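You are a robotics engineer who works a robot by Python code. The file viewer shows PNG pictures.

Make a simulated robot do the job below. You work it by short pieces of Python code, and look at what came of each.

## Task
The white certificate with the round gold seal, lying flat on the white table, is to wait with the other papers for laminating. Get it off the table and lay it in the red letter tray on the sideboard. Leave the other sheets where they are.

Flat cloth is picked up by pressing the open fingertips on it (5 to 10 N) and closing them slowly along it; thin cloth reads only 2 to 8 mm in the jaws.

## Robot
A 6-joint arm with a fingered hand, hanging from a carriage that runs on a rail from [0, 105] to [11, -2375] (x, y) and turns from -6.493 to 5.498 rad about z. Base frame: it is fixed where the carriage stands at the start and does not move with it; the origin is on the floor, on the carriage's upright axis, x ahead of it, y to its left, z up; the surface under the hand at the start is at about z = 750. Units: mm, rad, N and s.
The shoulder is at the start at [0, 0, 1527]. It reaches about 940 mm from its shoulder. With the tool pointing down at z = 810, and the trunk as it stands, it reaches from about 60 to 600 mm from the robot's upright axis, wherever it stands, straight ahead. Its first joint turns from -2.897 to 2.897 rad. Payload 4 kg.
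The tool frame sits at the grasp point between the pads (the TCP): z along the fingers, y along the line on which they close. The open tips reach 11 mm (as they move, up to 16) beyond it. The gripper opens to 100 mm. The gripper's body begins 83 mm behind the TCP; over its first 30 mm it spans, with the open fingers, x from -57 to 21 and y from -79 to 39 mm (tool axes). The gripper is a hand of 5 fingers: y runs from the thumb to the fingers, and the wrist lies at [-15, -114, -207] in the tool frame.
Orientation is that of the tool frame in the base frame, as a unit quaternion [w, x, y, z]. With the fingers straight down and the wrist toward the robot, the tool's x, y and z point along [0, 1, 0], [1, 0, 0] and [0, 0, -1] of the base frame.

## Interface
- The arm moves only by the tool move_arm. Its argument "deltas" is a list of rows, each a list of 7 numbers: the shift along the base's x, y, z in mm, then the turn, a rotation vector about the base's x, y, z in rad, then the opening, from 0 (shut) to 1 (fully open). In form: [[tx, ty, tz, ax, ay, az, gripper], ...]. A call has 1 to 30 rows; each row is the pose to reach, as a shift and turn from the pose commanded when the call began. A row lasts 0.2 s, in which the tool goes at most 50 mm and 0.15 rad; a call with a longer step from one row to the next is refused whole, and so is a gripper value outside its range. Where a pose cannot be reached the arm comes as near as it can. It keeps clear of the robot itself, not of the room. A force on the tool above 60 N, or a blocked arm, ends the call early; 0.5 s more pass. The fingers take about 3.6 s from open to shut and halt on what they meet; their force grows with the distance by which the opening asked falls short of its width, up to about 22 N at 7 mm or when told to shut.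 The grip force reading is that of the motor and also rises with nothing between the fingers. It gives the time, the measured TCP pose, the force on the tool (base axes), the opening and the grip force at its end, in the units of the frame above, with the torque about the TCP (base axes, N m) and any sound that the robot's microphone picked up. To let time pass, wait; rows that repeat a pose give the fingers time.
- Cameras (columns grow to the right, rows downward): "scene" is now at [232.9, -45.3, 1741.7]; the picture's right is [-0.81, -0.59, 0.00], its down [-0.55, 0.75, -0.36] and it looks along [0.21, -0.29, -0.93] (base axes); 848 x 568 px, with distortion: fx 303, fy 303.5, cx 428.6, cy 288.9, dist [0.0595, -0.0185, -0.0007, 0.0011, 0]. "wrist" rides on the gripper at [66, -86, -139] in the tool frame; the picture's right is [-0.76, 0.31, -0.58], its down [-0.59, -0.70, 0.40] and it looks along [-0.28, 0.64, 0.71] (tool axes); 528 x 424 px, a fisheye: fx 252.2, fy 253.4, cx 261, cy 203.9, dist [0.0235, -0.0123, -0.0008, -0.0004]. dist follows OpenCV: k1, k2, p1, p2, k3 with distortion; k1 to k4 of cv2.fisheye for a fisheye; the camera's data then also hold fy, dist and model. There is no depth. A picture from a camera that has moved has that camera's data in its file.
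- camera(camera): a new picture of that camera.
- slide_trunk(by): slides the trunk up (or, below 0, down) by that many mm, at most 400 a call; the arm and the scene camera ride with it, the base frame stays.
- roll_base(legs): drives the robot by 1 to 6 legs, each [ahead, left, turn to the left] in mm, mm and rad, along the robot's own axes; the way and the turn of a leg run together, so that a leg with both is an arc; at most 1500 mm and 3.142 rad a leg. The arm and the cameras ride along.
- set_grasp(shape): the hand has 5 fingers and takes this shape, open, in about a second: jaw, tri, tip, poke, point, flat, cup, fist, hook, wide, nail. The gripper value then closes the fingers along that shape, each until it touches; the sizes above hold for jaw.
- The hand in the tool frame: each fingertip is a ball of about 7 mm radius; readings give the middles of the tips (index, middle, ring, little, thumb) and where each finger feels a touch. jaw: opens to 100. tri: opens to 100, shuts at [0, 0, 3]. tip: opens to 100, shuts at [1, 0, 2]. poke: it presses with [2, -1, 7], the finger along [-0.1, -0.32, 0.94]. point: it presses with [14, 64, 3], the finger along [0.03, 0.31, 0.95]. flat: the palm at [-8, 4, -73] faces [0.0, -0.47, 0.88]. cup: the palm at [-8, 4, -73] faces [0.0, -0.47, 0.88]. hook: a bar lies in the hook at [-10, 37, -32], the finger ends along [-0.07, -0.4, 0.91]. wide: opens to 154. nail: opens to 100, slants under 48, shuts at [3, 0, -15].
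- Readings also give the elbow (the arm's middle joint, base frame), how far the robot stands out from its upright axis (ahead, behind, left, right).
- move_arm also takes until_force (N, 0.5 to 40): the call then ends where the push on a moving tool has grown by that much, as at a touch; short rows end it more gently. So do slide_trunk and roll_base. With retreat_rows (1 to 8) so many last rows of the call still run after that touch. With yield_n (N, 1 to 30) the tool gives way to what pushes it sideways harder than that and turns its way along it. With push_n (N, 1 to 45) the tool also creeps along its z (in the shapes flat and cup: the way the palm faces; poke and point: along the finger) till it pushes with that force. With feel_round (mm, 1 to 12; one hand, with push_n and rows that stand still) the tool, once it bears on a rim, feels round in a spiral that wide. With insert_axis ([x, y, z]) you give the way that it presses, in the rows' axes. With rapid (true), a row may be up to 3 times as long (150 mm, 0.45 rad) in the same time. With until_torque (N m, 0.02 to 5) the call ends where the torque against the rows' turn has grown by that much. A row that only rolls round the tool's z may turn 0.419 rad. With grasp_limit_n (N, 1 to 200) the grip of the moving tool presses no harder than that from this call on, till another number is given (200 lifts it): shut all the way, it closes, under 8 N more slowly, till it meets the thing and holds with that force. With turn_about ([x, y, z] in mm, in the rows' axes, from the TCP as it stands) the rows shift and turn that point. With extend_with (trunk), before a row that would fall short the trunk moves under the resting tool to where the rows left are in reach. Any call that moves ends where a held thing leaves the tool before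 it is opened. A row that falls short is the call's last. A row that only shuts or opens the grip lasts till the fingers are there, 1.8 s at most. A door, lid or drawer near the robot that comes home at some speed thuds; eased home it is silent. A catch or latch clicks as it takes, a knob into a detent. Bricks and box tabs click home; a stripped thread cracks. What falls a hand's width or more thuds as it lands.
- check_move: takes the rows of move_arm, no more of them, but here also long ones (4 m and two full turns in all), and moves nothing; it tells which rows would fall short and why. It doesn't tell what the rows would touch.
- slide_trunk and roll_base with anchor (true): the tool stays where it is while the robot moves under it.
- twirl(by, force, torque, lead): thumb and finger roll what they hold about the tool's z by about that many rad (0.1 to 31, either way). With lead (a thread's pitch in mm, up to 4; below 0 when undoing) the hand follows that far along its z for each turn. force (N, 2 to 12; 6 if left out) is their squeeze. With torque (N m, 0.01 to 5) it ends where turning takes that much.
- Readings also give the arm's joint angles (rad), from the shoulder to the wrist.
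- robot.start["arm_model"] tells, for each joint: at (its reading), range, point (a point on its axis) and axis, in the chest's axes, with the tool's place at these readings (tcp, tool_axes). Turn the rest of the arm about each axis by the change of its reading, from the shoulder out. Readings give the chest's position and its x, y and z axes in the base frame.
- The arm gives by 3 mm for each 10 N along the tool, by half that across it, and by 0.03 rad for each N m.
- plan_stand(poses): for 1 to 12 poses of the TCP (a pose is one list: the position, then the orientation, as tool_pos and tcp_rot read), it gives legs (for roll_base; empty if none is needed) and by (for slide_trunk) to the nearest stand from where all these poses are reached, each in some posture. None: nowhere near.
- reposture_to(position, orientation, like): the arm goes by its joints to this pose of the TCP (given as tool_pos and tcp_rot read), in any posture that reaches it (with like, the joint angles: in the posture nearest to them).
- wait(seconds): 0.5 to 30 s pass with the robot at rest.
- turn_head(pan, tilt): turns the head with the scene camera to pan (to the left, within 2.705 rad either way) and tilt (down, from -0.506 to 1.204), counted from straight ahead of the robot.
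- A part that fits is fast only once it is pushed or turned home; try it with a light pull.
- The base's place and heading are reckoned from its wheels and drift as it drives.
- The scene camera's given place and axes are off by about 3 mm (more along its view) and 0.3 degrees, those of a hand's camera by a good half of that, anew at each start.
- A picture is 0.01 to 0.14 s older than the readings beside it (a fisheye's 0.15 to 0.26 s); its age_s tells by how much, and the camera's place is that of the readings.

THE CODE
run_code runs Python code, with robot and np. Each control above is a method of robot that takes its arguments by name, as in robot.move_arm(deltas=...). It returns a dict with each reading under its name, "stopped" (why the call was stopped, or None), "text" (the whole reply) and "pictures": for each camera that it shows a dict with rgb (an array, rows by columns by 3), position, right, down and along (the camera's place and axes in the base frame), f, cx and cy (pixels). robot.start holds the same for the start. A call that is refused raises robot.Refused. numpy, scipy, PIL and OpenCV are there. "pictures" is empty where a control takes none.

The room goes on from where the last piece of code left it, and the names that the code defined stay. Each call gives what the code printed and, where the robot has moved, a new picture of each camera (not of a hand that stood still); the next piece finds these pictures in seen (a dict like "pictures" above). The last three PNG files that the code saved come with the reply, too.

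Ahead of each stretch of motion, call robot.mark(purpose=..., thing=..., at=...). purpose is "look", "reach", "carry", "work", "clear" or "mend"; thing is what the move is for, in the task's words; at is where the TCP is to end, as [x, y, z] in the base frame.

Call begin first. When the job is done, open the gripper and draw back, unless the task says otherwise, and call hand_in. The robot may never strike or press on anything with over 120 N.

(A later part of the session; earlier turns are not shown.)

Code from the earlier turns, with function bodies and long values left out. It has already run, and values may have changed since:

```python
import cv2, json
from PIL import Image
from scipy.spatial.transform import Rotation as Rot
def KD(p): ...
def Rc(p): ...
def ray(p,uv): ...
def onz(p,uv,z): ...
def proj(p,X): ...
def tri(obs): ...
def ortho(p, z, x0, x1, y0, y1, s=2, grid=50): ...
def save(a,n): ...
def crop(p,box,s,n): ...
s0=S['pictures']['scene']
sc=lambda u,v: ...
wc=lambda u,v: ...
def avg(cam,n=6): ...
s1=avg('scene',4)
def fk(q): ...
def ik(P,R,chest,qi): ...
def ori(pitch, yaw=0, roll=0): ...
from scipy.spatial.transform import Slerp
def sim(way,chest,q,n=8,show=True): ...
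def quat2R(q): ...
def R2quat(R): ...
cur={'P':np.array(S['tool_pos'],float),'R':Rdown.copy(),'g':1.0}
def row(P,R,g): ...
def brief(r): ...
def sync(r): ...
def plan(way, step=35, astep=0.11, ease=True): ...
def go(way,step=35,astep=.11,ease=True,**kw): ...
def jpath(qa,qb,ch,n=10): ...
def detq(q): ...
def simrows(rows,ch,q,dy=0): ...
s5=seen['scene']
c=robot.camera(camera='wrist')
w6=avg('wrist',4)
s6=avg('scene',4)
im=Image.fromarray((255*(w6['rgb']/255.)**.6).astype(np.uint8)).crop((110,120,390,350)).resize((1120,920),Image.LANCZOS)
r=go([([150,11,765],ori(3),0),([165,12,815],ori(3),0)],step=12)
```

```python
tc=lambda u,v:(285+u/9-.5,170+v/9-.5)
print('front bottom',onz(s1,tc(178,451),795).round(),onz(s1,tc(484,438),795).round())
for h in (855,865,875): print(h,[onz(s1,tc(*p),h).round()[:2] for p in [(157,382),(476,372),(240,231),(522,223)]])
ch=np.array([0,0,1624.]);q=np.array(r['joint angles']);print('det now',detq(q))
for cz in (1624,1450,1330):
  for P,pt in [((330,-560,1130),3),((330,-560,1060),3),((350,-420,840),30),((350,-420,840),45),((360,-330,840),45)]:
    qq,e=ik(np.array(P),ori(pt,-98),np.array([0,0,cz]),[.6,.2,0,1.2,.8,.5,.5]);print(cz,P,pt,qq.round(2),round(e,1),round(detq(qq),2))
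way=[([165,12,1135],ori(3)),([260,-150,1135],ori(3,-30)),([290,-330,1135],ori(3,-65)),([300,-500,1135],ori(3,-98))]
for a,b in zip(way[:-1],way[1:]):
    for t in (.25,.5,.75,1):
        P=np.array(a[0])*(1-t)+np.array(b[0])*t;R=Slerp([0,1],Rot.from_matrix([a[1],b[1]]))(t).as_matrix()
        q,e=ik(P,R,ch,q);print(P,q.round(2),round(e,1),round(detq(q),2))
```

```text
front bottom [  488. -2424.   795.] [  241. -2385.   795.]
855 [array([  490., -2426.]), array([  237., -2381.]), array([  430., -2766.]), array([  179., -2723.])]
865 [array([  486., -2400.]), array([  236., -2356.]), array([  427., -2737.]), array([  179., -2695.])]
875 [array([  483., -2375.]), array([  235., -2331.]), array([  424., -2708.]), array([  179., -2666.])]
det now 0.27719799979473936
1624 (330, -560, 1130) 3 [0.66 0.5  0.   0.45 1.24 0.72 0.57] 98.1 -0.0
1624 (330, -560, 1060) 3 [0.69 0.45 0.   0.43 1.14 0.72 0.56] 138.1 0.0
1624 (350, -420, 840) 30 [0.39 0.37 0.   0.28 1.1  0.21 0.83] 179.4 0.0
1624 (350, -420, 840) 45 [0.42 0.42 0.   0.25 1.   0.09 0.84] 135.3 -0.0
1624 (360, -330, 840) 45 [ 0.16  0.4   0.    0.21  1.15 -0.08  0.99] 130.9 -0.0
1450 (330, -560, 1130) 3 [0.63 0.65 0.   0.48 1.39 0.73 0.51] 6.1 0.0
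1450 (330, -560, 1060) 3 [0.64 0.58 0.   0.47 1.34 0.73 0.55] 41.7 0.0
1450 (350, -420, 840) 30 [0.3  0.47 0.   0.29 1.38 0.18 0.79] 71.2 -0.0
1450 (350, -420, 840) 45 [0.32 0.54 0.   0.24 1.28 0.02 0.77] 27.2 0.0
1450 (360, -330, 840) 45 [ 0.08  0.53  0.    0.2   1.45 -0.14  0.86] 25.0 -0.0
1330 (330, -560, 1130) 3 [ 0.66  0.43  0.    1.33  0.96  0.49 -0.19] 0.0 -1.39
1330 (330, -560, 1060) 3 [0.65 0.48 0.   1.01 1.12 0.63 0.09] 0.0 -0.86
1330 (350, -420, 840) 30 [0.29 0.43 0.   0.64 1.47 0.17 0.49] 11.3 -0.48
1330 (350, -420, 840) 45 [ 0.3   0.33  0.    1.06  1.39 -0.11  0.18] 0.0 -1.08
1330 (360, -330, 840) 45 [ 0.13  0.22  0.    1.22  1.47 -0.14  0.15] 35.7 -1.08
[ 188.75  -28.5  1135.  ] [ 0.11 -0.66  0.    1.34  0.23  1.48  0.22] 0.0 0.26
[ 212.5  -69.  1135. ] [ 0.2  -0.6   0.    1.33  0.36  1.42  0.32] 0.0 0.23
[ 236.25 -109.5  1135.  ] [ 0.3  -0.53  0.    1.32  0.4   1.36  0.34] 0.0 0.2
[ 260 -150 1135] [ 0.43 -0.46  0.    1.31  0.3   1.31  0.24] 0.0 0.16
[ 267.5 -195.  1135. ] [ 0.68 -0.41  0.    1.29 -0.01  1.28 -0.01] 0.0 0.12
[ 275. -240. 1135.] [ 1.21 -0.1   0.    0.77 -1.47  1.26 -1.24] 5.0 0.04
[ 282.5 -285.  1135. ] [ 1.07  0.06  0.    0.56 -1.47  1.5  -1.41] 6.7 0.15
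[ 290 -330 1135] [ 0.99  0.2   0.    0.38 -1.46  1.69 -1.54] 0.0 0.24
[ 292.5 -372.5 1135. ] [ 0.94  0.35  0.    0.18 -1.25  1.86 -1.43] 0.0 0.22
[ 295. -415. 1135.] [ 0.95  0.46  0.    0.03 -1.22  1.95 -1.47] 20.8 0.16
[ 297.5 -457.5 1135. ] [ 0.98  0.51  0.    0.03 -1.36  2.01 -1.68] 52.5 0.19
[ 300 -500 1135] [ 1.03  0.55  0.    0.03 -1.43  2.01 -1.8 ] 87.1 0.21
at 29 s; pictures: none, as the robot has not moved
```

```python
ch=np.array([0,0,1304.])
for z in (850,900,950,1000,1050,1100,1150):
    s=''
    for x in (200,250,300,350,400,450,500,550):
        qq,e=ik(np.array([x,15,z]),ori(3),ch,[0,-.7,0,1.8,0,1,0]);s+=f' {x}:'+(f'{detq(qq):+.2f}({qq[1]:.2f},{qq[3]:.2f})' if e<1 else '      --        ')
    print(z,s)
ty=-99.5;u=np.array([np.cos(np.radians(ty)),np.sin(np.radians(ty)),0]);F=np.array([364,-2404,0.])
for cz in (1304,1230):
  for by in (-1800,-1880,-1950,-2020):
    print(cz,by)
    for d,z,pt in [(190,1130,3),(190,1030,3),(100,930,10),(55,845,25),(55,845,40),(-40,850,40)]:
        qq,e=ik(F+u*d+[0,0,z],ori(pt,ty),np.array([9,by,cz]),[.6,.2,0,1.2,.8,.5,.0]);print('    ',d,z,pt,qq.round(2),round(e,1),round(detq(qq),2))
print(tri([(s0,(405,225)),(s5,(312,196))]))
```

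```text
850  200:+0.30(-0.73,1.53) 250:+0.24(-0.64,1.52) 300:+0.15(-0.54,1.50) 350:+0.04(-0.43,1.45) 400:-0.08(-0.32,1.38) 450:-0.19(-0.20,1.28) 500:-0.27(-0.06,1.16) 550:-0.29(0.08,0.99)
900  200:+0.31(-0.83,1.75) 250:+0.23(-0.73,1.74) 300:+0.10(-0.62,1.72) 350:-0.04(-0.51,1.67) 400:-0.20(-0.39,1.60) 450:-0.35(-0.27,1.52) 500:-0.48(-0.14,1.40) 550:-0.57(-0.00,1.26)
950  200:+0.32(-0.92,1.94) 250:+0.21(-0.81,1.94) 300:+0.06(-0.69,1.91) 350:-0.11(-0.57,1.87) 400:-0.30(-0.44,1.80) 450:-0.48(-0.31,1.71) 500:-0.66(-0.18,1.61) 550:-0.80(-0.05,1.48)
1000  200:+0.31(-1.00,2.12) 250:+0.18(-0.88,2.12) 300:+0.02(-0.75,2.09) 350:-0.17(-0.61,2.05) 400:-0.37(-0.48,1.98) 450:-0.58(-0.34,1.89) 500:-0.79(-0.21,1.78) 550:-0.98(-0.08,1.66)
1050  200:+0.29(-1.07,2.30) 250:+0.16(-0.93,2.29) 300:-0.01(-0.78,2.26) 350:-0.20(-0.64,2.21) 400:-0.42(-0.49,2.14) 450:-0.65(-0.35,2.05) 500:-0.88(-0.21,1.94) 550:-1.10(-0.08,1.81)
1100  200:+0.26(-1.14,2.46) 250:+0.13(-0.97,2.45) 300:-0.04(-0.81,2.42) 350:-0.23(-0.64,2.36) 400:-0.44(-0.49,2.29) 450:-0.67(-0.34,2.19) 500:-0.92(-0.20,2.08) 550:-1.17(-0.06,1.95)
1150  200:      --         250:      --         300:      --         350:-0.23(-0.62,2.51) 400:-0.44(-0.45,2.42) 450:-0.67(-0.30,2.32) 500:-0.92(-0.16,2.20) 550:-1.18(-0.03,2.07)
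1304 -1800
     190 1130 3 [0.97 1.04 0.   0.33 0.78 0.69 0.13] 39.9 0.0
     190 1030 3 [0.98 0.93 0.   0.33 0.75 0.73 0.17] 75.0 0.0
     100 930 10 [0.84 0.78 0.   0.36 0.96 0.65 0.33] 65.9 -0.0
     55 845 25 [0.76 0.74 0.   0.32 1.   0.43 0.42] 56.3 -0.0
     55 845 40 [0.76 0.82 0.   0.26 0.96 0.21 0.4 ] 23.9 0.0
     -40 850 40 [0.57 0.67 0.   0.52 1.17 0.1  0.35] 0.0 -0.48
1304 -1880
     190 1130 3 [0.86 0.92 0.   0.5  0.97 0.69 0.15] 0.0 -0.23
     190 1030 3 [0.87 0.85 0.   0.39 0.98 0.75 0.28] 37.1 0.0
     100 930 10 [0.71 0.7  0.   0.41 1.19 0.63 0.44] 37.8 0.0
     55 845 25 [0.62 0.67 0.   0.34 1.22 0.4  0.52] 31.3 0.0
     55 845 40 [0.61 0.64 0.   0.55 1.13 0.11 0.34] 0.0 -0.53
     -40 850 40 [0.42 0.46 0.   0.9  1.31 0.   0.2 ] 0.0 -1.0
1304 -1950
     190 1130 3 [ 0.79  0.62  0.    1.09  0.88  0.51 -0.13] 0.0 -1.3
     190 1030 3 [0.77 0.78 0.   0.45 1.19 0.75 0.38] 10.1 0.0
     100 930 10 [0.59 0.64 0.   0.43 1.39 0.6  0.53] 18.9 -0.0
     55 845 25 [0.47 0.62 0.   0.34 1.4  0.34 0.61] 15.3 0.0
     55 845 40 [0.48 0.45 0.   0.9  1.25 0.02 0.21] 0.0 -1.01
     -40 850 40 [ 0.26  0.37  0.    1.05  1.47 -0.04  0.15] 0.6 -1.07
1304 -2020
     190 1130 3 [ 0.68  0.46  0.    1.37  0.93  0.45 -0.25] 0.0 -1.49
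     190 1030 3 [0.66 0.53 0.   0.91 1.16 0.65 0.15] 0.0 -0.71
     100 930 10 [0.45 0.48 0.   0.71 1.47 0.54 0.42] 9.4 -0.39
     55 845 25 [0.33 0.43 0.   0.71 1.47 0.25 0.43] 14.4 -0.54
     55 845 40 [ 0.33  0.35  0.    1.06  1.4  -0.03  0.15] 0.0 -1.09
     -40 850 40 [ 0.16  0.22  0.    1.28  1.47 -0.06  0.07] 40.1 -1.14
1230 -1800
     190 1130 3 [0.96 1.14 0.   0.32 0.79 0.65 0.08] 19.1 -0.0
     190 1030 3 [0.97 1.01 0.   0.33 0.78 0.7  0.14] 48.3 0.0
     100 930 10 [0.83 0.85 0.   0.37 1.01 0.63 0.3 ] 33.4 -0.0
     55 845 25 [0.74 0.81 0.   0.32 1.07 0.41 0.38] 21.5 -0.0
     55 845 40 [0.74 0.76 0.   0.61 1.   0.06 0.17] 0.0 -0.77
     -40 850 40 [ 0.57  0.54  0.    1.04  1.16 -0.05 -0.01] 0.0 -1.34
1230 -1880
     190 1130 3 [ 0.88  0.82  0.    0.95  0.78  0.46 -0.17] 0.0 -1.31
     190 1030 3 [0.86 0.93 0.   0.39 1.01 0.73 0.24] 8.3 0.0
     100 930 10 [0.7  0.78 0.   0.41 1.24 0.63 0.4 ] 3.7 0.0
     55 845 25 [0.6  0.63 0.   0.62 1.22 0.33 0.31] 0.0 -0.52
     55 845 40 [ 0.61  0.52  0.    1.05  1.12 -0.05 -0.  ] 0.0 -1.36
     -40 850 40 [ 0.42  0.41  0.    1.26  1.33 -0.08 -0.1 ] 0.0 -1.4
1230 -1950
     190 1130 3 [ 0.79  0.63  0.    1.3   0.8   0.36 -0.31] 0.0 -1.73
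     190 1030 3 [ 0.78  0.63  0.    0.98  0.93  0.57 -0.04] 0.0 -1.07
     100 930 10 [0.59 0.5  0.   0.95 1.2  0.52 0.12] 0.0 -0.87
     55 845 25 [0.47 0.44 0.   0.96 1.3  0.26 0.17] 0.0 -0.97
     55 845 40 [ 0.48  0.4   0.    1.26  1.26 -0.08 -0.09] 0.0 -1.41
     -40 850 40 [ 0.27  0.33  0.    1.4   1.47 -0.07 -0.16] 4.4 -1.35
1230 -2020
     190 1130 3 [ 0.69  0.5   0.    1.55  0.85  0.31 -0.43] 0.0 -1.75
     190 1030 3 [ 0.68  0.46  0.    1.29  0.97  0.5  -0.17] 0.0 -1.36
     100 930 10 [0.45 0.37 0.   1.18 1.29 0.48 0.02] 0.0 -1.04
     55 845 25 [0.32 0.34 0.   1.12 1.44 0.22 0.11] 0.0 -1.05
     55 845 40 [ 0.33  0.32  0.    1.4   1.42 -0.08 -0.15] 0.0 -1.36
     -40 850 40 [ 0.16  0.2   0.    1.57  1.47 -0.06 -0.2 ] 43.9 -1.27
(array([ 615. , -440.1,  906.3]), [1.8, 1.8])
at 29 s; pictures: none, as the robot has not moved
```

```python
way=[([225,15,950],ori(3),0),([335,15,1075],ori(3),0),([395,-165,1125],ori(3,-40),0),([300,-400,1140],ori(3,-99),0)]
rows=plan(way,step=36,astep=.11);print(len(rows),np.linalg.norm(np.diff(np.array(rows)[:,:3],axis=0),axis=1).max(),np.linalg.norm(np.diff(np.array(rows)[:,3:6],axis=0),axis=1).max())
simrows(rows,ch,np.array(r['joint angles']))
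print(robot.check_move(deltas=rows)['text'])
```

```text
30 39.85245298540747 0.14803630374574006
[170.  12. 831.] 3 [-0.   -0.74  0.    1.43  0.03  1.48  0.03] 0.0 det 0.294 thumb [170.  12. 773.]
[176.  13. 849.] 3 [-0.   -0.77  0.    1.52  0.02  1.42  0.02] 0.0 det 0.309 thumb [176.  13. 791.]
[184.  14. 869.] 3 [-0.   -0.8   0.    1.61  0.02  1.35  0.01] 0.0 det 0.319 thumb [184.  14. 811.]
[194.  14. 891.] 3 [-0.   -0.83  0.    1.71  0.01  1.28  0.01] 0.0 det 0.319 thumb [194.  14. 833.]
[205.  15. 914.] 3 [-0.   -0.85  0.    1.81  0.    1.21  0.  ] 0.0 det 0.308 thumb [205.  15. 856.]
[218.  15. 938.] 3 [-0.   -0.86  0.    1.9   0.    1.13  0.  ] 0.0 det 0.283 thumb [218.  15. 880.]
[234.  15. 963.] 3 [ 0.   -0.87  0.    1.99 -0.    1.04  0.  ] 0.0 det 0.242 thumb [234.  15. 905.]
[255.  15. 991.] 3 [ 0.   -0.85  0.    2.09 -0.    0.93  0.  ] 0.0 det 0.173 thumb [255.  15. 933.]
[ 279.   15. 1019.] 3 [ 0.   -0.82  0.    2.17 -0.    0.81  0.  ] 0.0 det 0.08 thumb [279.  15. 961.]
[ 305.   15. 1046.] 3 [-0.   -0.77  0.    2.24  0.    0.69  0.  ] 0.0 det -0.025 thumb [304.  15. 987.]
[ 326.   15. 1067.] 3 [-0.   -0.71  0.    2.29  0.    0.59  0.  ] 0.0 det -0.119 thumb [ 326.   15. 1009.]
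[ 341.   13. 1081.] 3 [-0.   -0.67  0.    2.32  0.01  0.52 -0.  ] 0.0 det -0.185 thumb [ 341.   13. 1023.]
[ 355.   -2. 1092.] 3 [-0.02 -0.63  0.    2.33  0.08  0.46 -0.01] 0.0 det -0.243 thumb [ 355.   -2. 1034.]
[ 368.  -30. 1102.] 3 [-0.04 -0.58  0.    2.34  0.19  0.41 -0.04] 0.0 det -0.306 thumb [ 368.  -30. 1044.]
[ 379.  -65. 1110.] 3 [-0.05 -0.52  0.    2.34  0.31  0.36 -0.09] 0.0 det -0.381 thumb [ 379.  -65. 1052.]
[ 388. -104. 1117.] 3 [-0.05 -0.45  0.    2.33  0.43  0.32 -0.15] 0.0 det -0.47 thumb [ 388. -104. 1059.]
[ 394. -140. 1122.] 3 [-0.03 -0.38  0.    2.3   0.54  0.3  -0.21] 0.0 det -0.563 thumb [ 393. -140. 1064.]
[ 395. -170. 1125.] 3 [-0.02 -0.32  0.    2.27  0.62  0.29 -0.27] 0.0 det -0.644 thumb [ 395. -170. 1067.]
[ 394. -196. 1128.] 3 [-0.   -0.26  0.    2.24  0.69  0.29 -0.31] 0.0 det -0.716 thumb [ 394. -196. 1070.]
[ 391. -221. 1130.] 3 [ 0.02 -0.21  0.    2.21  0.75  0.3  -0.35] 0.0 det -0.788 thumb [ 391. -221. 1072.]
[ 386. -245. 1133.] 3 [ 0.05 -0.16  0.    2.18  0.81  0.31 -0.39] 0.0 det -0.858 thumb [ 386. -245. 1075.]
[ 379. -268. 1134.] 3 [ 0.08 -0.11  0.    2.14  0.86  0.32 -0.42] 0.0 det -0.924 thumb [ 379. -268. 1076.]
[ 372. -290. 1136.] 3 [ 0.11 -0.07  0.    2.11  0.91  0.34 -0.45] 0.0 det -0.985 thumb [ 372. -290. 1078.]
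[ 363. -311. 1137.] 3 [ 0.15 -0.02  0.    2.07  0.95  0.36 -0.47] 0.0 det -1.04 thumb [ 362. -311. 1079.]
[ 352. -330. 1138.] 3 [ 0.18  0.01  0.    2.04  0.99  0.37 -0.48] 0.0 det -1.087 thumb [ 352. -330. 1080.]
[ 342. -347. 1139.] 3 [ 0.22  0.05  0.    2.    1.03  0.39 -0.5 ] 0.0 det -1.127 thumb [ 342. -347. 1081.]
[ 331. -363. 1139.] 3 [ 0.25  0.08  0.    1.97  1.06  0.41 -0.5 ] 0.0 det -1.161 thumb [ 331. -363. 1081.]
[ 320. -377. 1140.] 3 [ 0.28  0.11  0.    1.94  1.08  0.42 -0.51] 0.0 det -1.188 thumb [ 320. -377. 1082.]
[ 309. -390. 1140.] 3 [ 0.31  0.13  0.    1.91  1.11  0.44 -0.51] 0.0 det -1.209 thumb [ 309. -390. 1082.]
[ 300. -400. 1140.] 3 [ 0.34  0.15  0.    1.89  1.13  0.45 -0.51] 0.0 det -1.225 thumb [ 300. -400. 1082.]
every row is in reach
fingertips at the last pose, as now bent (base frame): [[306.0, -404.0, 1146.0], [289.0, -404.0, 1141.0], [273.0, -396.0, 1139.0], [259.0, -381.0, 1142.0], [300.0, -404.0, 1136.0]]
at 29 s; pictures: scene, wrist
```

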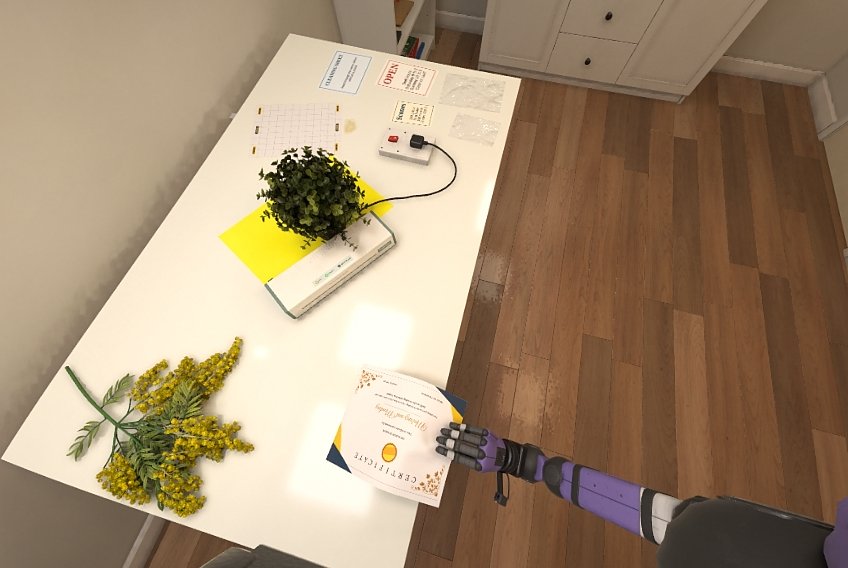

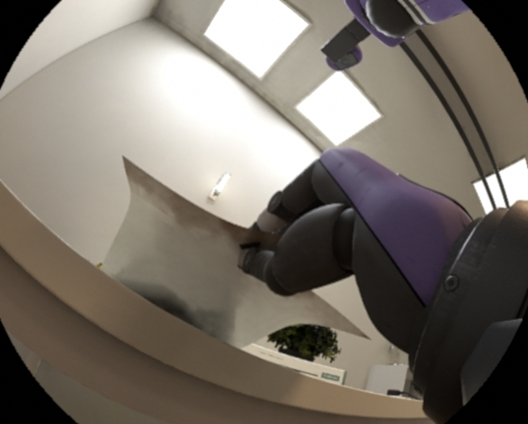

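```python
robot.mark(purpose="carry",thing="white certificate with the gold seal",at=[340,15,1090])
r=go([([222,16,950],ori(3),0),([340,16,1090],ori(3),0)],step=24)
```

```text
{'stopped': None, 'clock': 33.4, 'tool_pos': [338.2, 14.7, 1088.9], 'ft_force': [-0.4, -0.1, -0.3], 'ft_torque': [0.0, 0.03, -0.02], 'width': 0.0, 'finger_force': 13.8, 'joint angles': [-0.005, -0.679, 0.0, 2.351, 0.007, 0.49, 0.005], 'chest position': [0.3, -0.1, 1303.8]}
    tcp_rot: [0.484, 0.514, 0.513, 0.488]
    fingertips: [[7.3, 6.3, 1.8], [-10.1, 1.6, 5.2], [-26.8, -1.1, -0.3], [-42.6, 2.6, -12.6], [0.8, -4.4, 3.3]]
    joints allow a turn about the tool's z of: [0.0, 0.0]
at 33 s; pictures: scene, wrist
```

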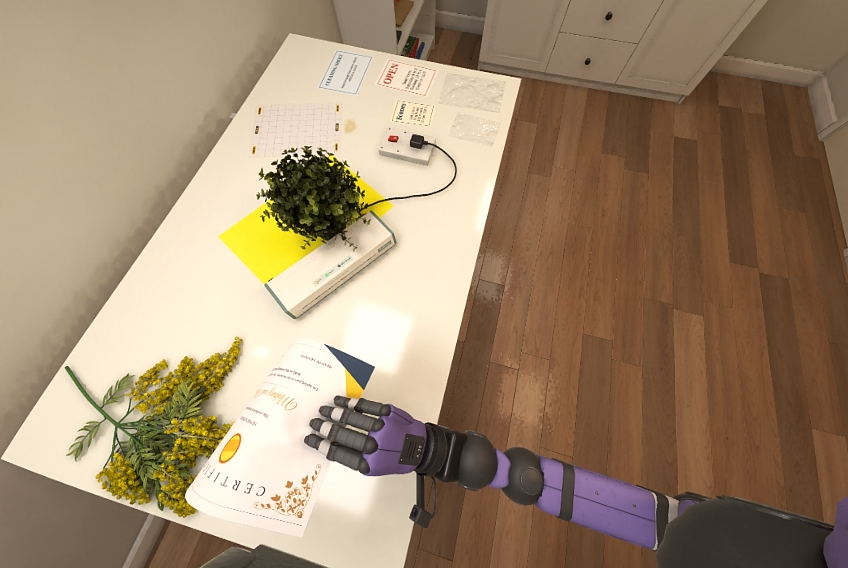

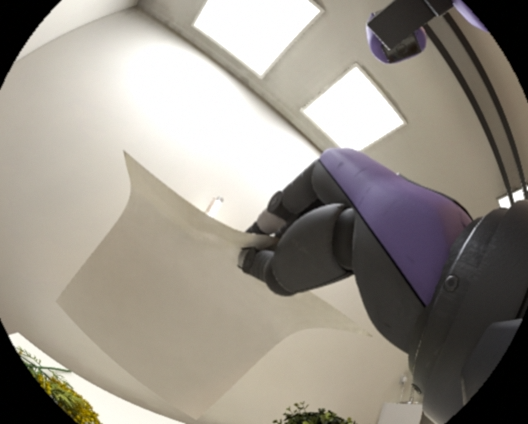

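```python
w7=avg('wrist',4);s7=avg('scene',4)
nl=tri([(s7,(302,537)),(w7,(123.5,150.5))]);nr=tri([(s7,(375,366.5)),(w7,(374,336))]);print(nl,nr,w7['position'])
dl=ray(w7,(56,301));dr=ray(w7,(197,420));o=w7['position']
for t in range(240,360,15): print(t,(o+t*dl).round(),proj(s7,o+t*dl).round(),'|',(o+(t+40)*dr).round(),proj(s7,o+(t+40)*dr).round())
g=cv2.createCLAHE(3,(3,3)).apply(cv2.cvtColor(w7['rgb'],cv2.COLOR_RGB2GRAY))
Image.fromarray(g).crop((30,130,400,424)).resize((1110,882),Image.LANCZOS).save('a.png')
crop(s7,(160,310,420,560),4,'b.png')
```

```text
(array([ 318.4,  118.5, 1079.7]), [2.1, 2.1]) (array([ 304.5,  -85.8, 1064.5]), [0.5, 0.5]) [ 196.    81.6 1011.5]
240 [432. 120. 988.] [[254. 491.]] | [438. -43. 948.] [[307. 378.]]
255 [446. 123. 987.] [[244. 489.]] | [451. -50. 944.] [[303. 372.]]
270 [461. 125. 985.] [[235. 488.]] | [464. -57. 941.] [[299. 367.]]
285 [476. 128. 984.] [[225. 486.]] | [477. -63. 937.] [[294. 362.]]
300 [491. 130. 982.] [[216. 485.]] | [490. -70. 934.] [[290. 357.]]
315 [505. 132. 981.] [[207. 484.]] | [503. -77. 930.] [[286. 352.]]
330 [520. 135. 979.] [[197. 482.]] | [516. -83. 927.] [[282. 347.]]
345 [535. 137. 978.] [[188. 481.]] | [529. -90. 924.] [[278. 342.]]
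at 35 s; pictures: a.png, b.png
```

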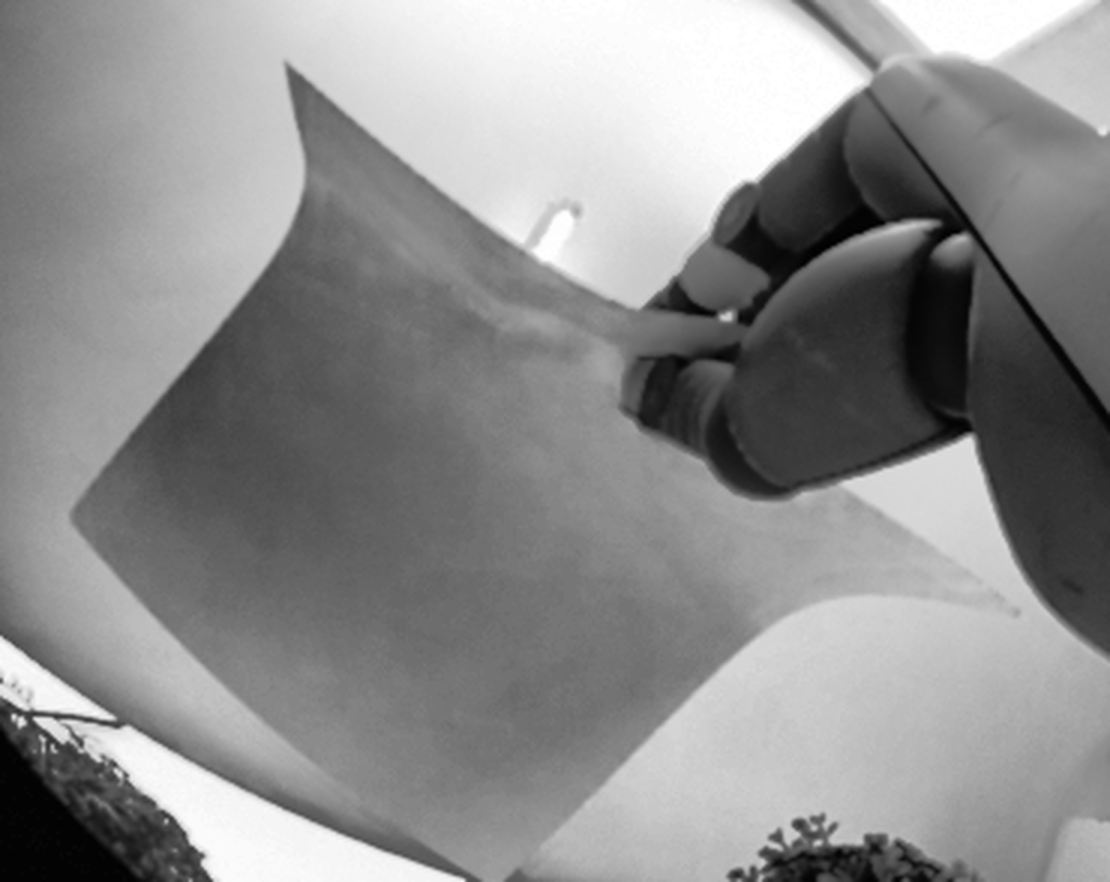

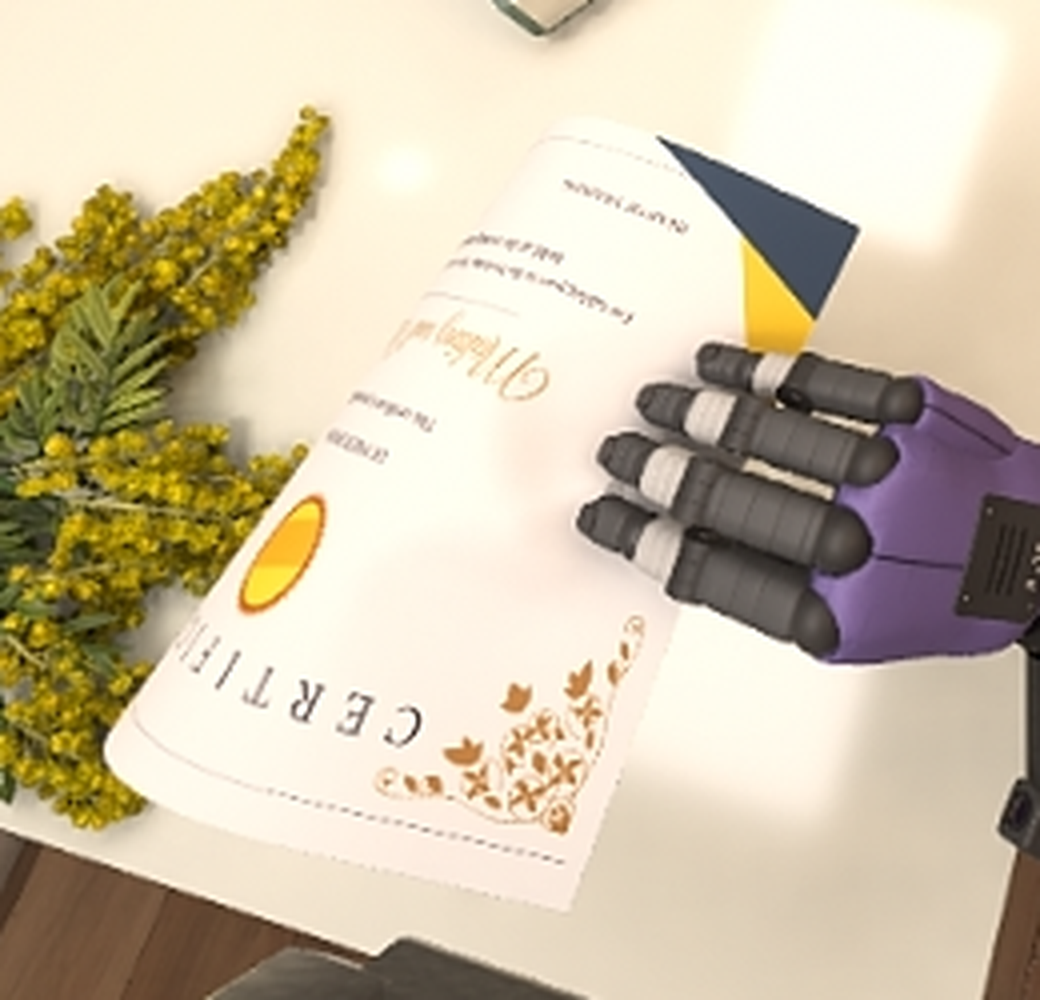

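```python
way=[([345,-140,1112],ori(3,-48),0),([255,-350,1115],ori(3,-99),0)]
rows=plan(way,step=36,astep=.1)
q=np.array(r['joint angles'])
for w in rows:
    P=cur['P']+w[:3];Rw=Rot.from_rotvec(w[3:6]).as_matrix();q,e=ik(P,Rw@cur['R'],ch,q)
    c=P+Rw@np.array([190,120,-110]);print(P.round(),q.round(2),round(e,1),round(detq(q),2),np.linalg.norm(c-[615,-440,906]).round())
print(robot.check_move(deltas=rows)['text'])
```

```text
[ 341.    9. 1092.] [-0.12 -0.67  0.    2.35  0.15  0.49 -0.02] 0.0 -0.19 571.0
[ 342.   -0. 1094.] [-0.23 -0.67  0.    2.36  0.3   0.48 -0.04] 0.0 -0.19 551.0
[ 342.  -11. 1096.] [-0.33 -0.65  0.    2.36  0.46  0.47 -0.07] 0.0 -0.21 527.0
[ 343.  -23. 1098.] [-0.42 -0.64  0.    2.36  0.6   0.47 -0.11] 0.0 -0.22 500.0
[ 344.  -37. 1101.] [-0.48 -0.61  0.    2.37  0.72  0.46 -0.14] 0.0 -0.25 470.0
[ 344.  -52. 1104.] [-0.52 -0.58  0.    2.36  0.82  0.46 -0.18] 0.0 -0.28 437.0
[ 345.  -69. 1106.] [-0.53 -0.55  0.    2.36  0.89  0.45 -0.23] 0.0 -0.31 402.0
[ 345.  -87. 1108.] [-0.51 -0.51  0.    2.35  0.95  0.45 -0.27] 0.0 -0.35 366.0
[ 345. -106. 1110.] [-0.48 -0.47  0.    2.34  1.    0.45 -0.31] 0.0 -0.4 328.0
[ 345. -125. 1111.] [-0.44 -0.42  0.    2.32  1.04  0.45 -0.34] 0.0 -0.45 290.0
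[ 345. -145. 1112.] [-0.39 -0.37  0.    2.3   1.07  0.45 -0.37] 0.0 -0.51 254.0
[ 343. -166. 1113.] [-0.34 -0.32  0.    2.27  1.1   0.46 -0.4 ] 0.0 -0.57 220.0
[ 338. -188. 1113.] [-0.28 -0.28  0.    2.24  1.12  0.46 -0.43] 0.0 -0.62 192.0
[ 330. -209. 1114.] [-0.22 -0.25  0.    2.22  1.15  0.47 -0.44] 0.0 -0.66 174.0
[ 321. -230. 1114.] [-0.16 -0.21  0.    2.19  1.17  0.48 -0.46] 0.0 -0.71 169.0
[ 311. -251. 1114.] [-0.1  -0.18  0.    2.17  1.19  0.48 -0.47] 0.0 -0.75 176.0
[ 301. -272. 1115.] [-0.04 -0.15  0.    2.14  1.2   0.49 -0.48] 0.0 -0.78 194.0
[ 290. -291. 1115.] [ 0.03 -0.12  0.    2.12  1.21  0.49 -0.49] 0.0 -0.82 217.0
[ 280. -308. 1115.] [ 0.08 -0.09  0.    2.09  1.22  0.5  -0.49] 0.0 -0.86 243.0
[ 270. -324. 1115.] [ 0.14 -0.06  0.    2.06  1.23  0.5  -0.49] 0.0 -0.89 268.0
[ 262. -338. 1115.] [ 0.18 -0.04  0.    2.04  1.24  0.51 -0.49] 0.0 -0.92 292.0
[ 255. -350. 1115.] [ 0.22 -0.02  0.    2.01  1.24  0.51 -0.49] 0.0 -0.95 311.0
every row is in reach
fingertips at the last pose, as now bent (base frame): [[261.0, -354.0, 1121.0], [244.0, -354.0, 1116.0], [228.0, -346.0, 1114.0], [214.0, -331.0, 1117.0], [255.0, -354.0, 1111.0]]
at 35 s; pictures: scene, wrist
```

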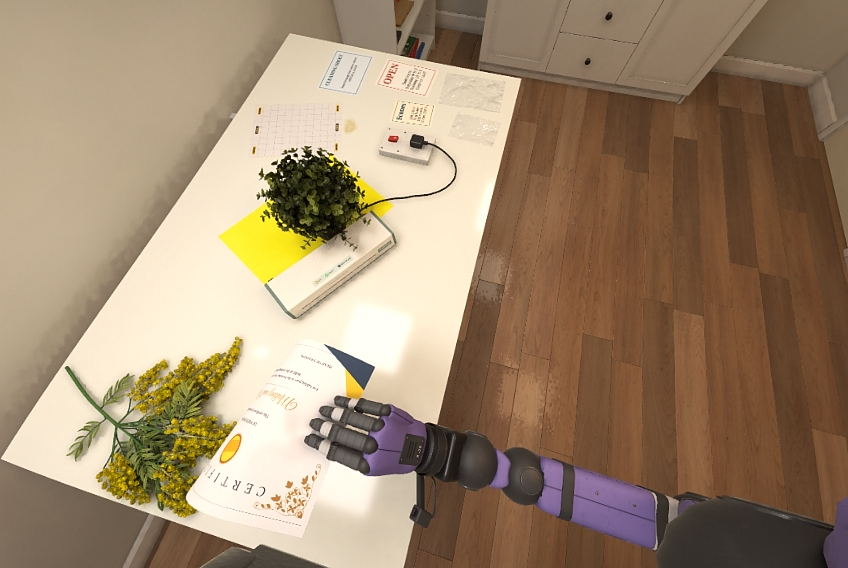

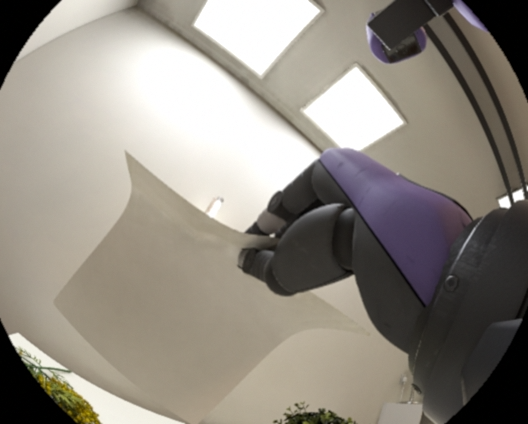

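```python
robot.mark(purpose="carry",thing="white certificate to the red letter tray",at=[262,-1850,1115])
r=go(way,step=36,astep=.1)
if not r['stopped'] and r['finger_force']>5:
    r=robot.roll_base(legs=[[7,-1499,0]]);brief(r);print(r['robot x, y, heading'])
```

```text
{'stopped': None, 'clock': 39.8, 'tool_pos': [254.7, -350.0, 1113.5], 'ft_force': [0.2, -0.3, 0.1], 'ft_torque': [-0.01, -0.03, 0.02], 'width': 0.0, 'finger_force': 14.1, 'joint angles': [0.22, -0.017, 0.0, 2.016, 1.248, 0.504, -0.49], 'chest position': [0.6, -0.1, 1303.8]}
    tcp_rot: [0.685, 0.725, -0.057, -0.053]
    fingertips: [[7.3, 6.3, 1.8], [-9.5, 0.3, 4.3], [-26.8, -1.1, -0.3], [-42.6, 2.6, -12.6], [0.8, -4.4, 3.3]]
    joints allow a turn about the tool's z of: [0.175, -1.396]
{'stopped': None, 'clock': 47.2, 'tool_pos': [264.0, -1846.9, 1114.2], 'ft_force': [0.0, -0.3, 0.6], 'ft_torque': [0.0, -0.04, 0.04], 'width': 0.0, 'finger_force': 14.3, 'joint angles': [0.218, -0.017, 0.0, 2.018, 1.248, 0.504, -0.492], 'chest position': [7.2, -1499.4, 1303.2]}
    tcp_rot: [0.685, 0.725, -0.054, -0.049]
    fingertips: [[7.3, 6.3, 1.8], [-9.5, 0.3, 4.3], [-26.8, -1.1, -0.3], [-42.6, 2.6, -12.6], [0.8, -4.4, 3.3]]
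[5.1, -1499.8, 0.004]
at 47 s; pictures: scene, wrist
```

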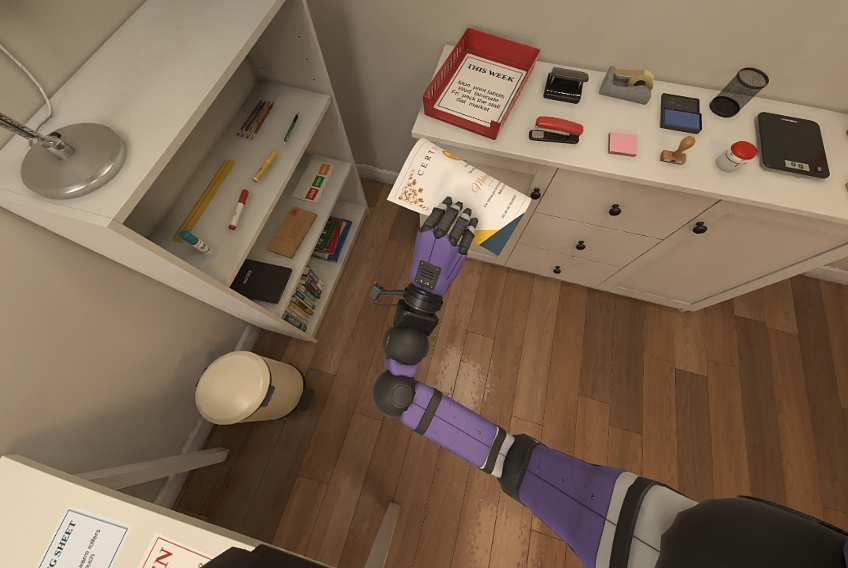

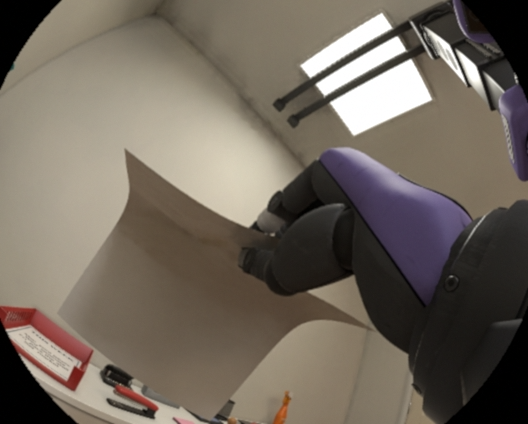

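```python
s8=avg('scene',6);w8=avg('wrist',6)
crop(s8,(405,15,555,150),7,'a.png');crop(w8,(0,290,170,424),6,'b.png')
print(s8['position'],w8['position'])
```

```text
[  222.4 -1551.8  1518.8] [  349.2 -1714.7  1038.4]
at 47 s; pictures: a.png, b.png
```

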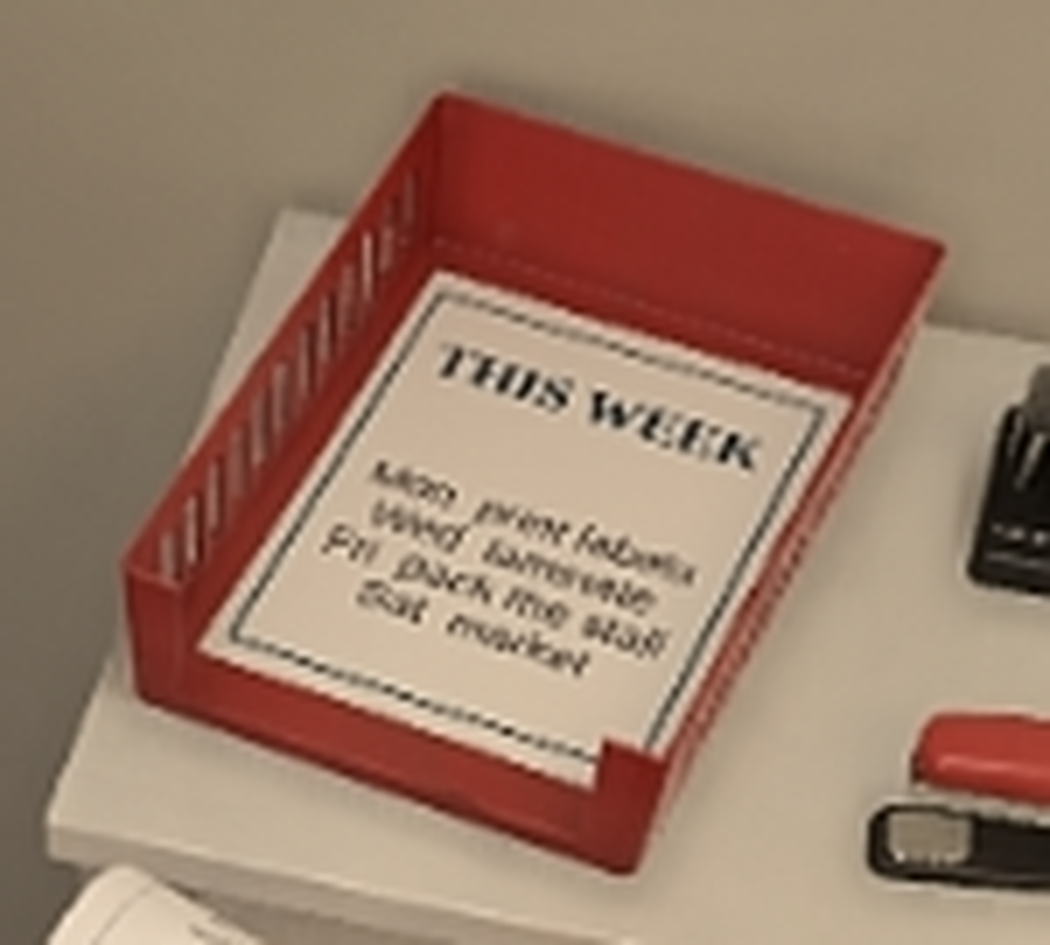

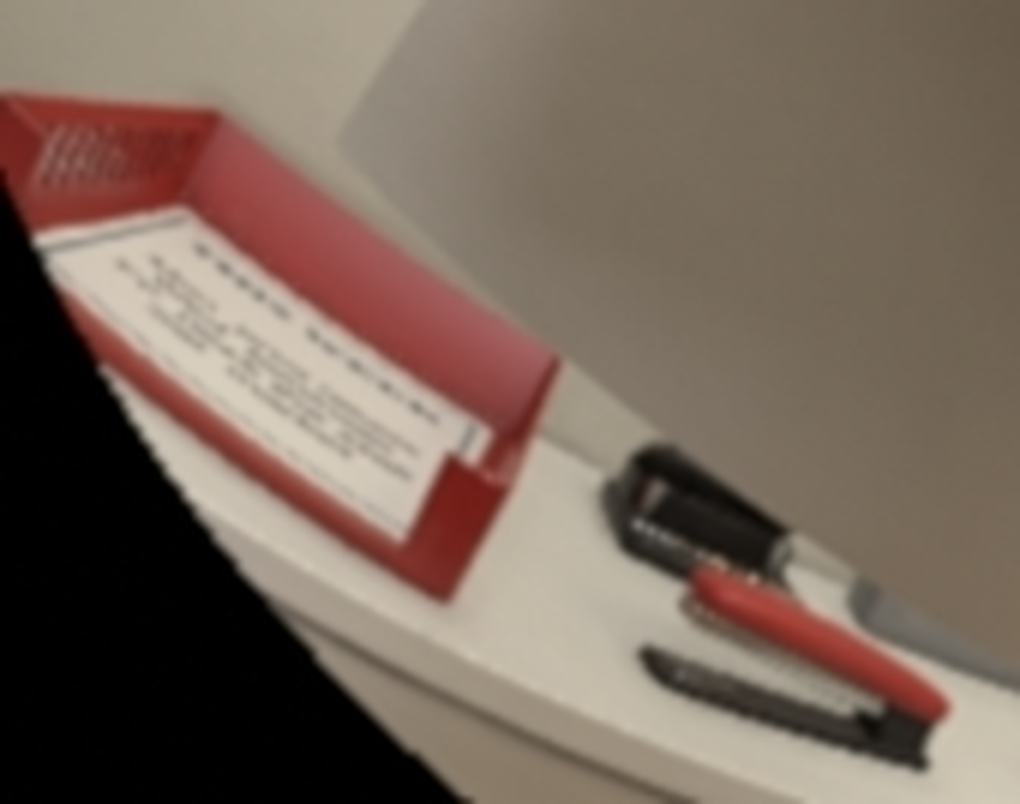

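```python
a8=lambda u,v:(405+u/7-.5,15+v/7-.5);b8=lambda u,v:(u/6-.5,290+v/6-.5)
T={}
for n,a,b,c in [('BLtop',(441,90),(218,109),(240,231)),('BRtop',(947,246),(564,360),(522,223)),('FLtop',(120,566),(0,92),(157,382)),('FRtop',(670,765),(510,490),(476,372)),('FRbot',(635,876),(449,604),(484,438)),('post',(605,738),(449,451),(441,376)),('paperBL',(438,270),(186,204),None),('paperBR',(853,399),(493,429),None)]:
    T[n]=tri([(s8,a8(*a)),(w8,b8(*b))]);print(n,T[n],tri([(s8,a8(*a)),(s1,tc(*c))]) if c else '')
for z in (795,800,805):
    print(z,[onz(s8,a8(*p),z).round()[:2] for p in [(137,702),(635,876),(198,648),(438,270),(853,399),(47,820),(281,210),(640,940)]])
save(ortho(s8,800,100,560,-2850,-2280,1.8),'a.png')
```

```text
BLtop (array([  415.7, -2703.8,   872.2]), [4.1, 4.1]) (array([  420.8, -2696.8,   878. ]), [2.5, 2.5])
BRtop (array([  173.3, -2657.1,   872.2]), [3.4, 3.4]) (array([  177.9, -2637.1,   885.3]), [0.7, 0.7])
FLtop (array([  475.2, -2376.3,   870.8]), [3.9, 3.9]) (array([  480.5, -2373.7,   874.5]), [2.4, 2.4])
FRtop (array([  231.3, -2327.7,   871.7]), [2.3, 2.3]) (array([  234.2, -2319.4,   879.9]), [0.9, 0.9])
FRbot (array([  233.6, -2332. ,   813.1]), [2.9, 2.9]) (array([  237.6, -2325.3,   820.8]), [1.6, 1.6])
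post (array([  258.4, -2333.8,   872.2]), [3.6, 3.6]) (array([  262.5, -2334.9,   873.1]), [0.9, 0.9])
paperBL (array([  403.5, -2673.2,   817.4]), [3.3, 3.3]) 
paperBR (array([  194.8, -2639. ,   815.6]), [3.1, 3.1]) 
795 [array([  478., -2394.]), array([  237., -2354.]), array([  460., -2434.]), array([  413., -2711.]), array([  197., -2673.]), array([  497., -2315.]), array([  500., -2732.]), array([  227., -2319.])]
800 [array([  476., -2388.]), array([  236., -2348.]), array([  458., -2427.]), array([  411., -2703.]), array([  197., -2665.]), array([  495., -2310.]), array([  498., -2724.]), array([  227., -2314.])]
805 [array([  474., -2382.]), array([  236., -2343.]), array([  457., -2421.]), array([  410., -2695.]), array([  197., -2658.]), array([  493., -2305.]), array([  496., -2716.]), array([  227., -2309.])]
at 47 s; pictures: a.png
```

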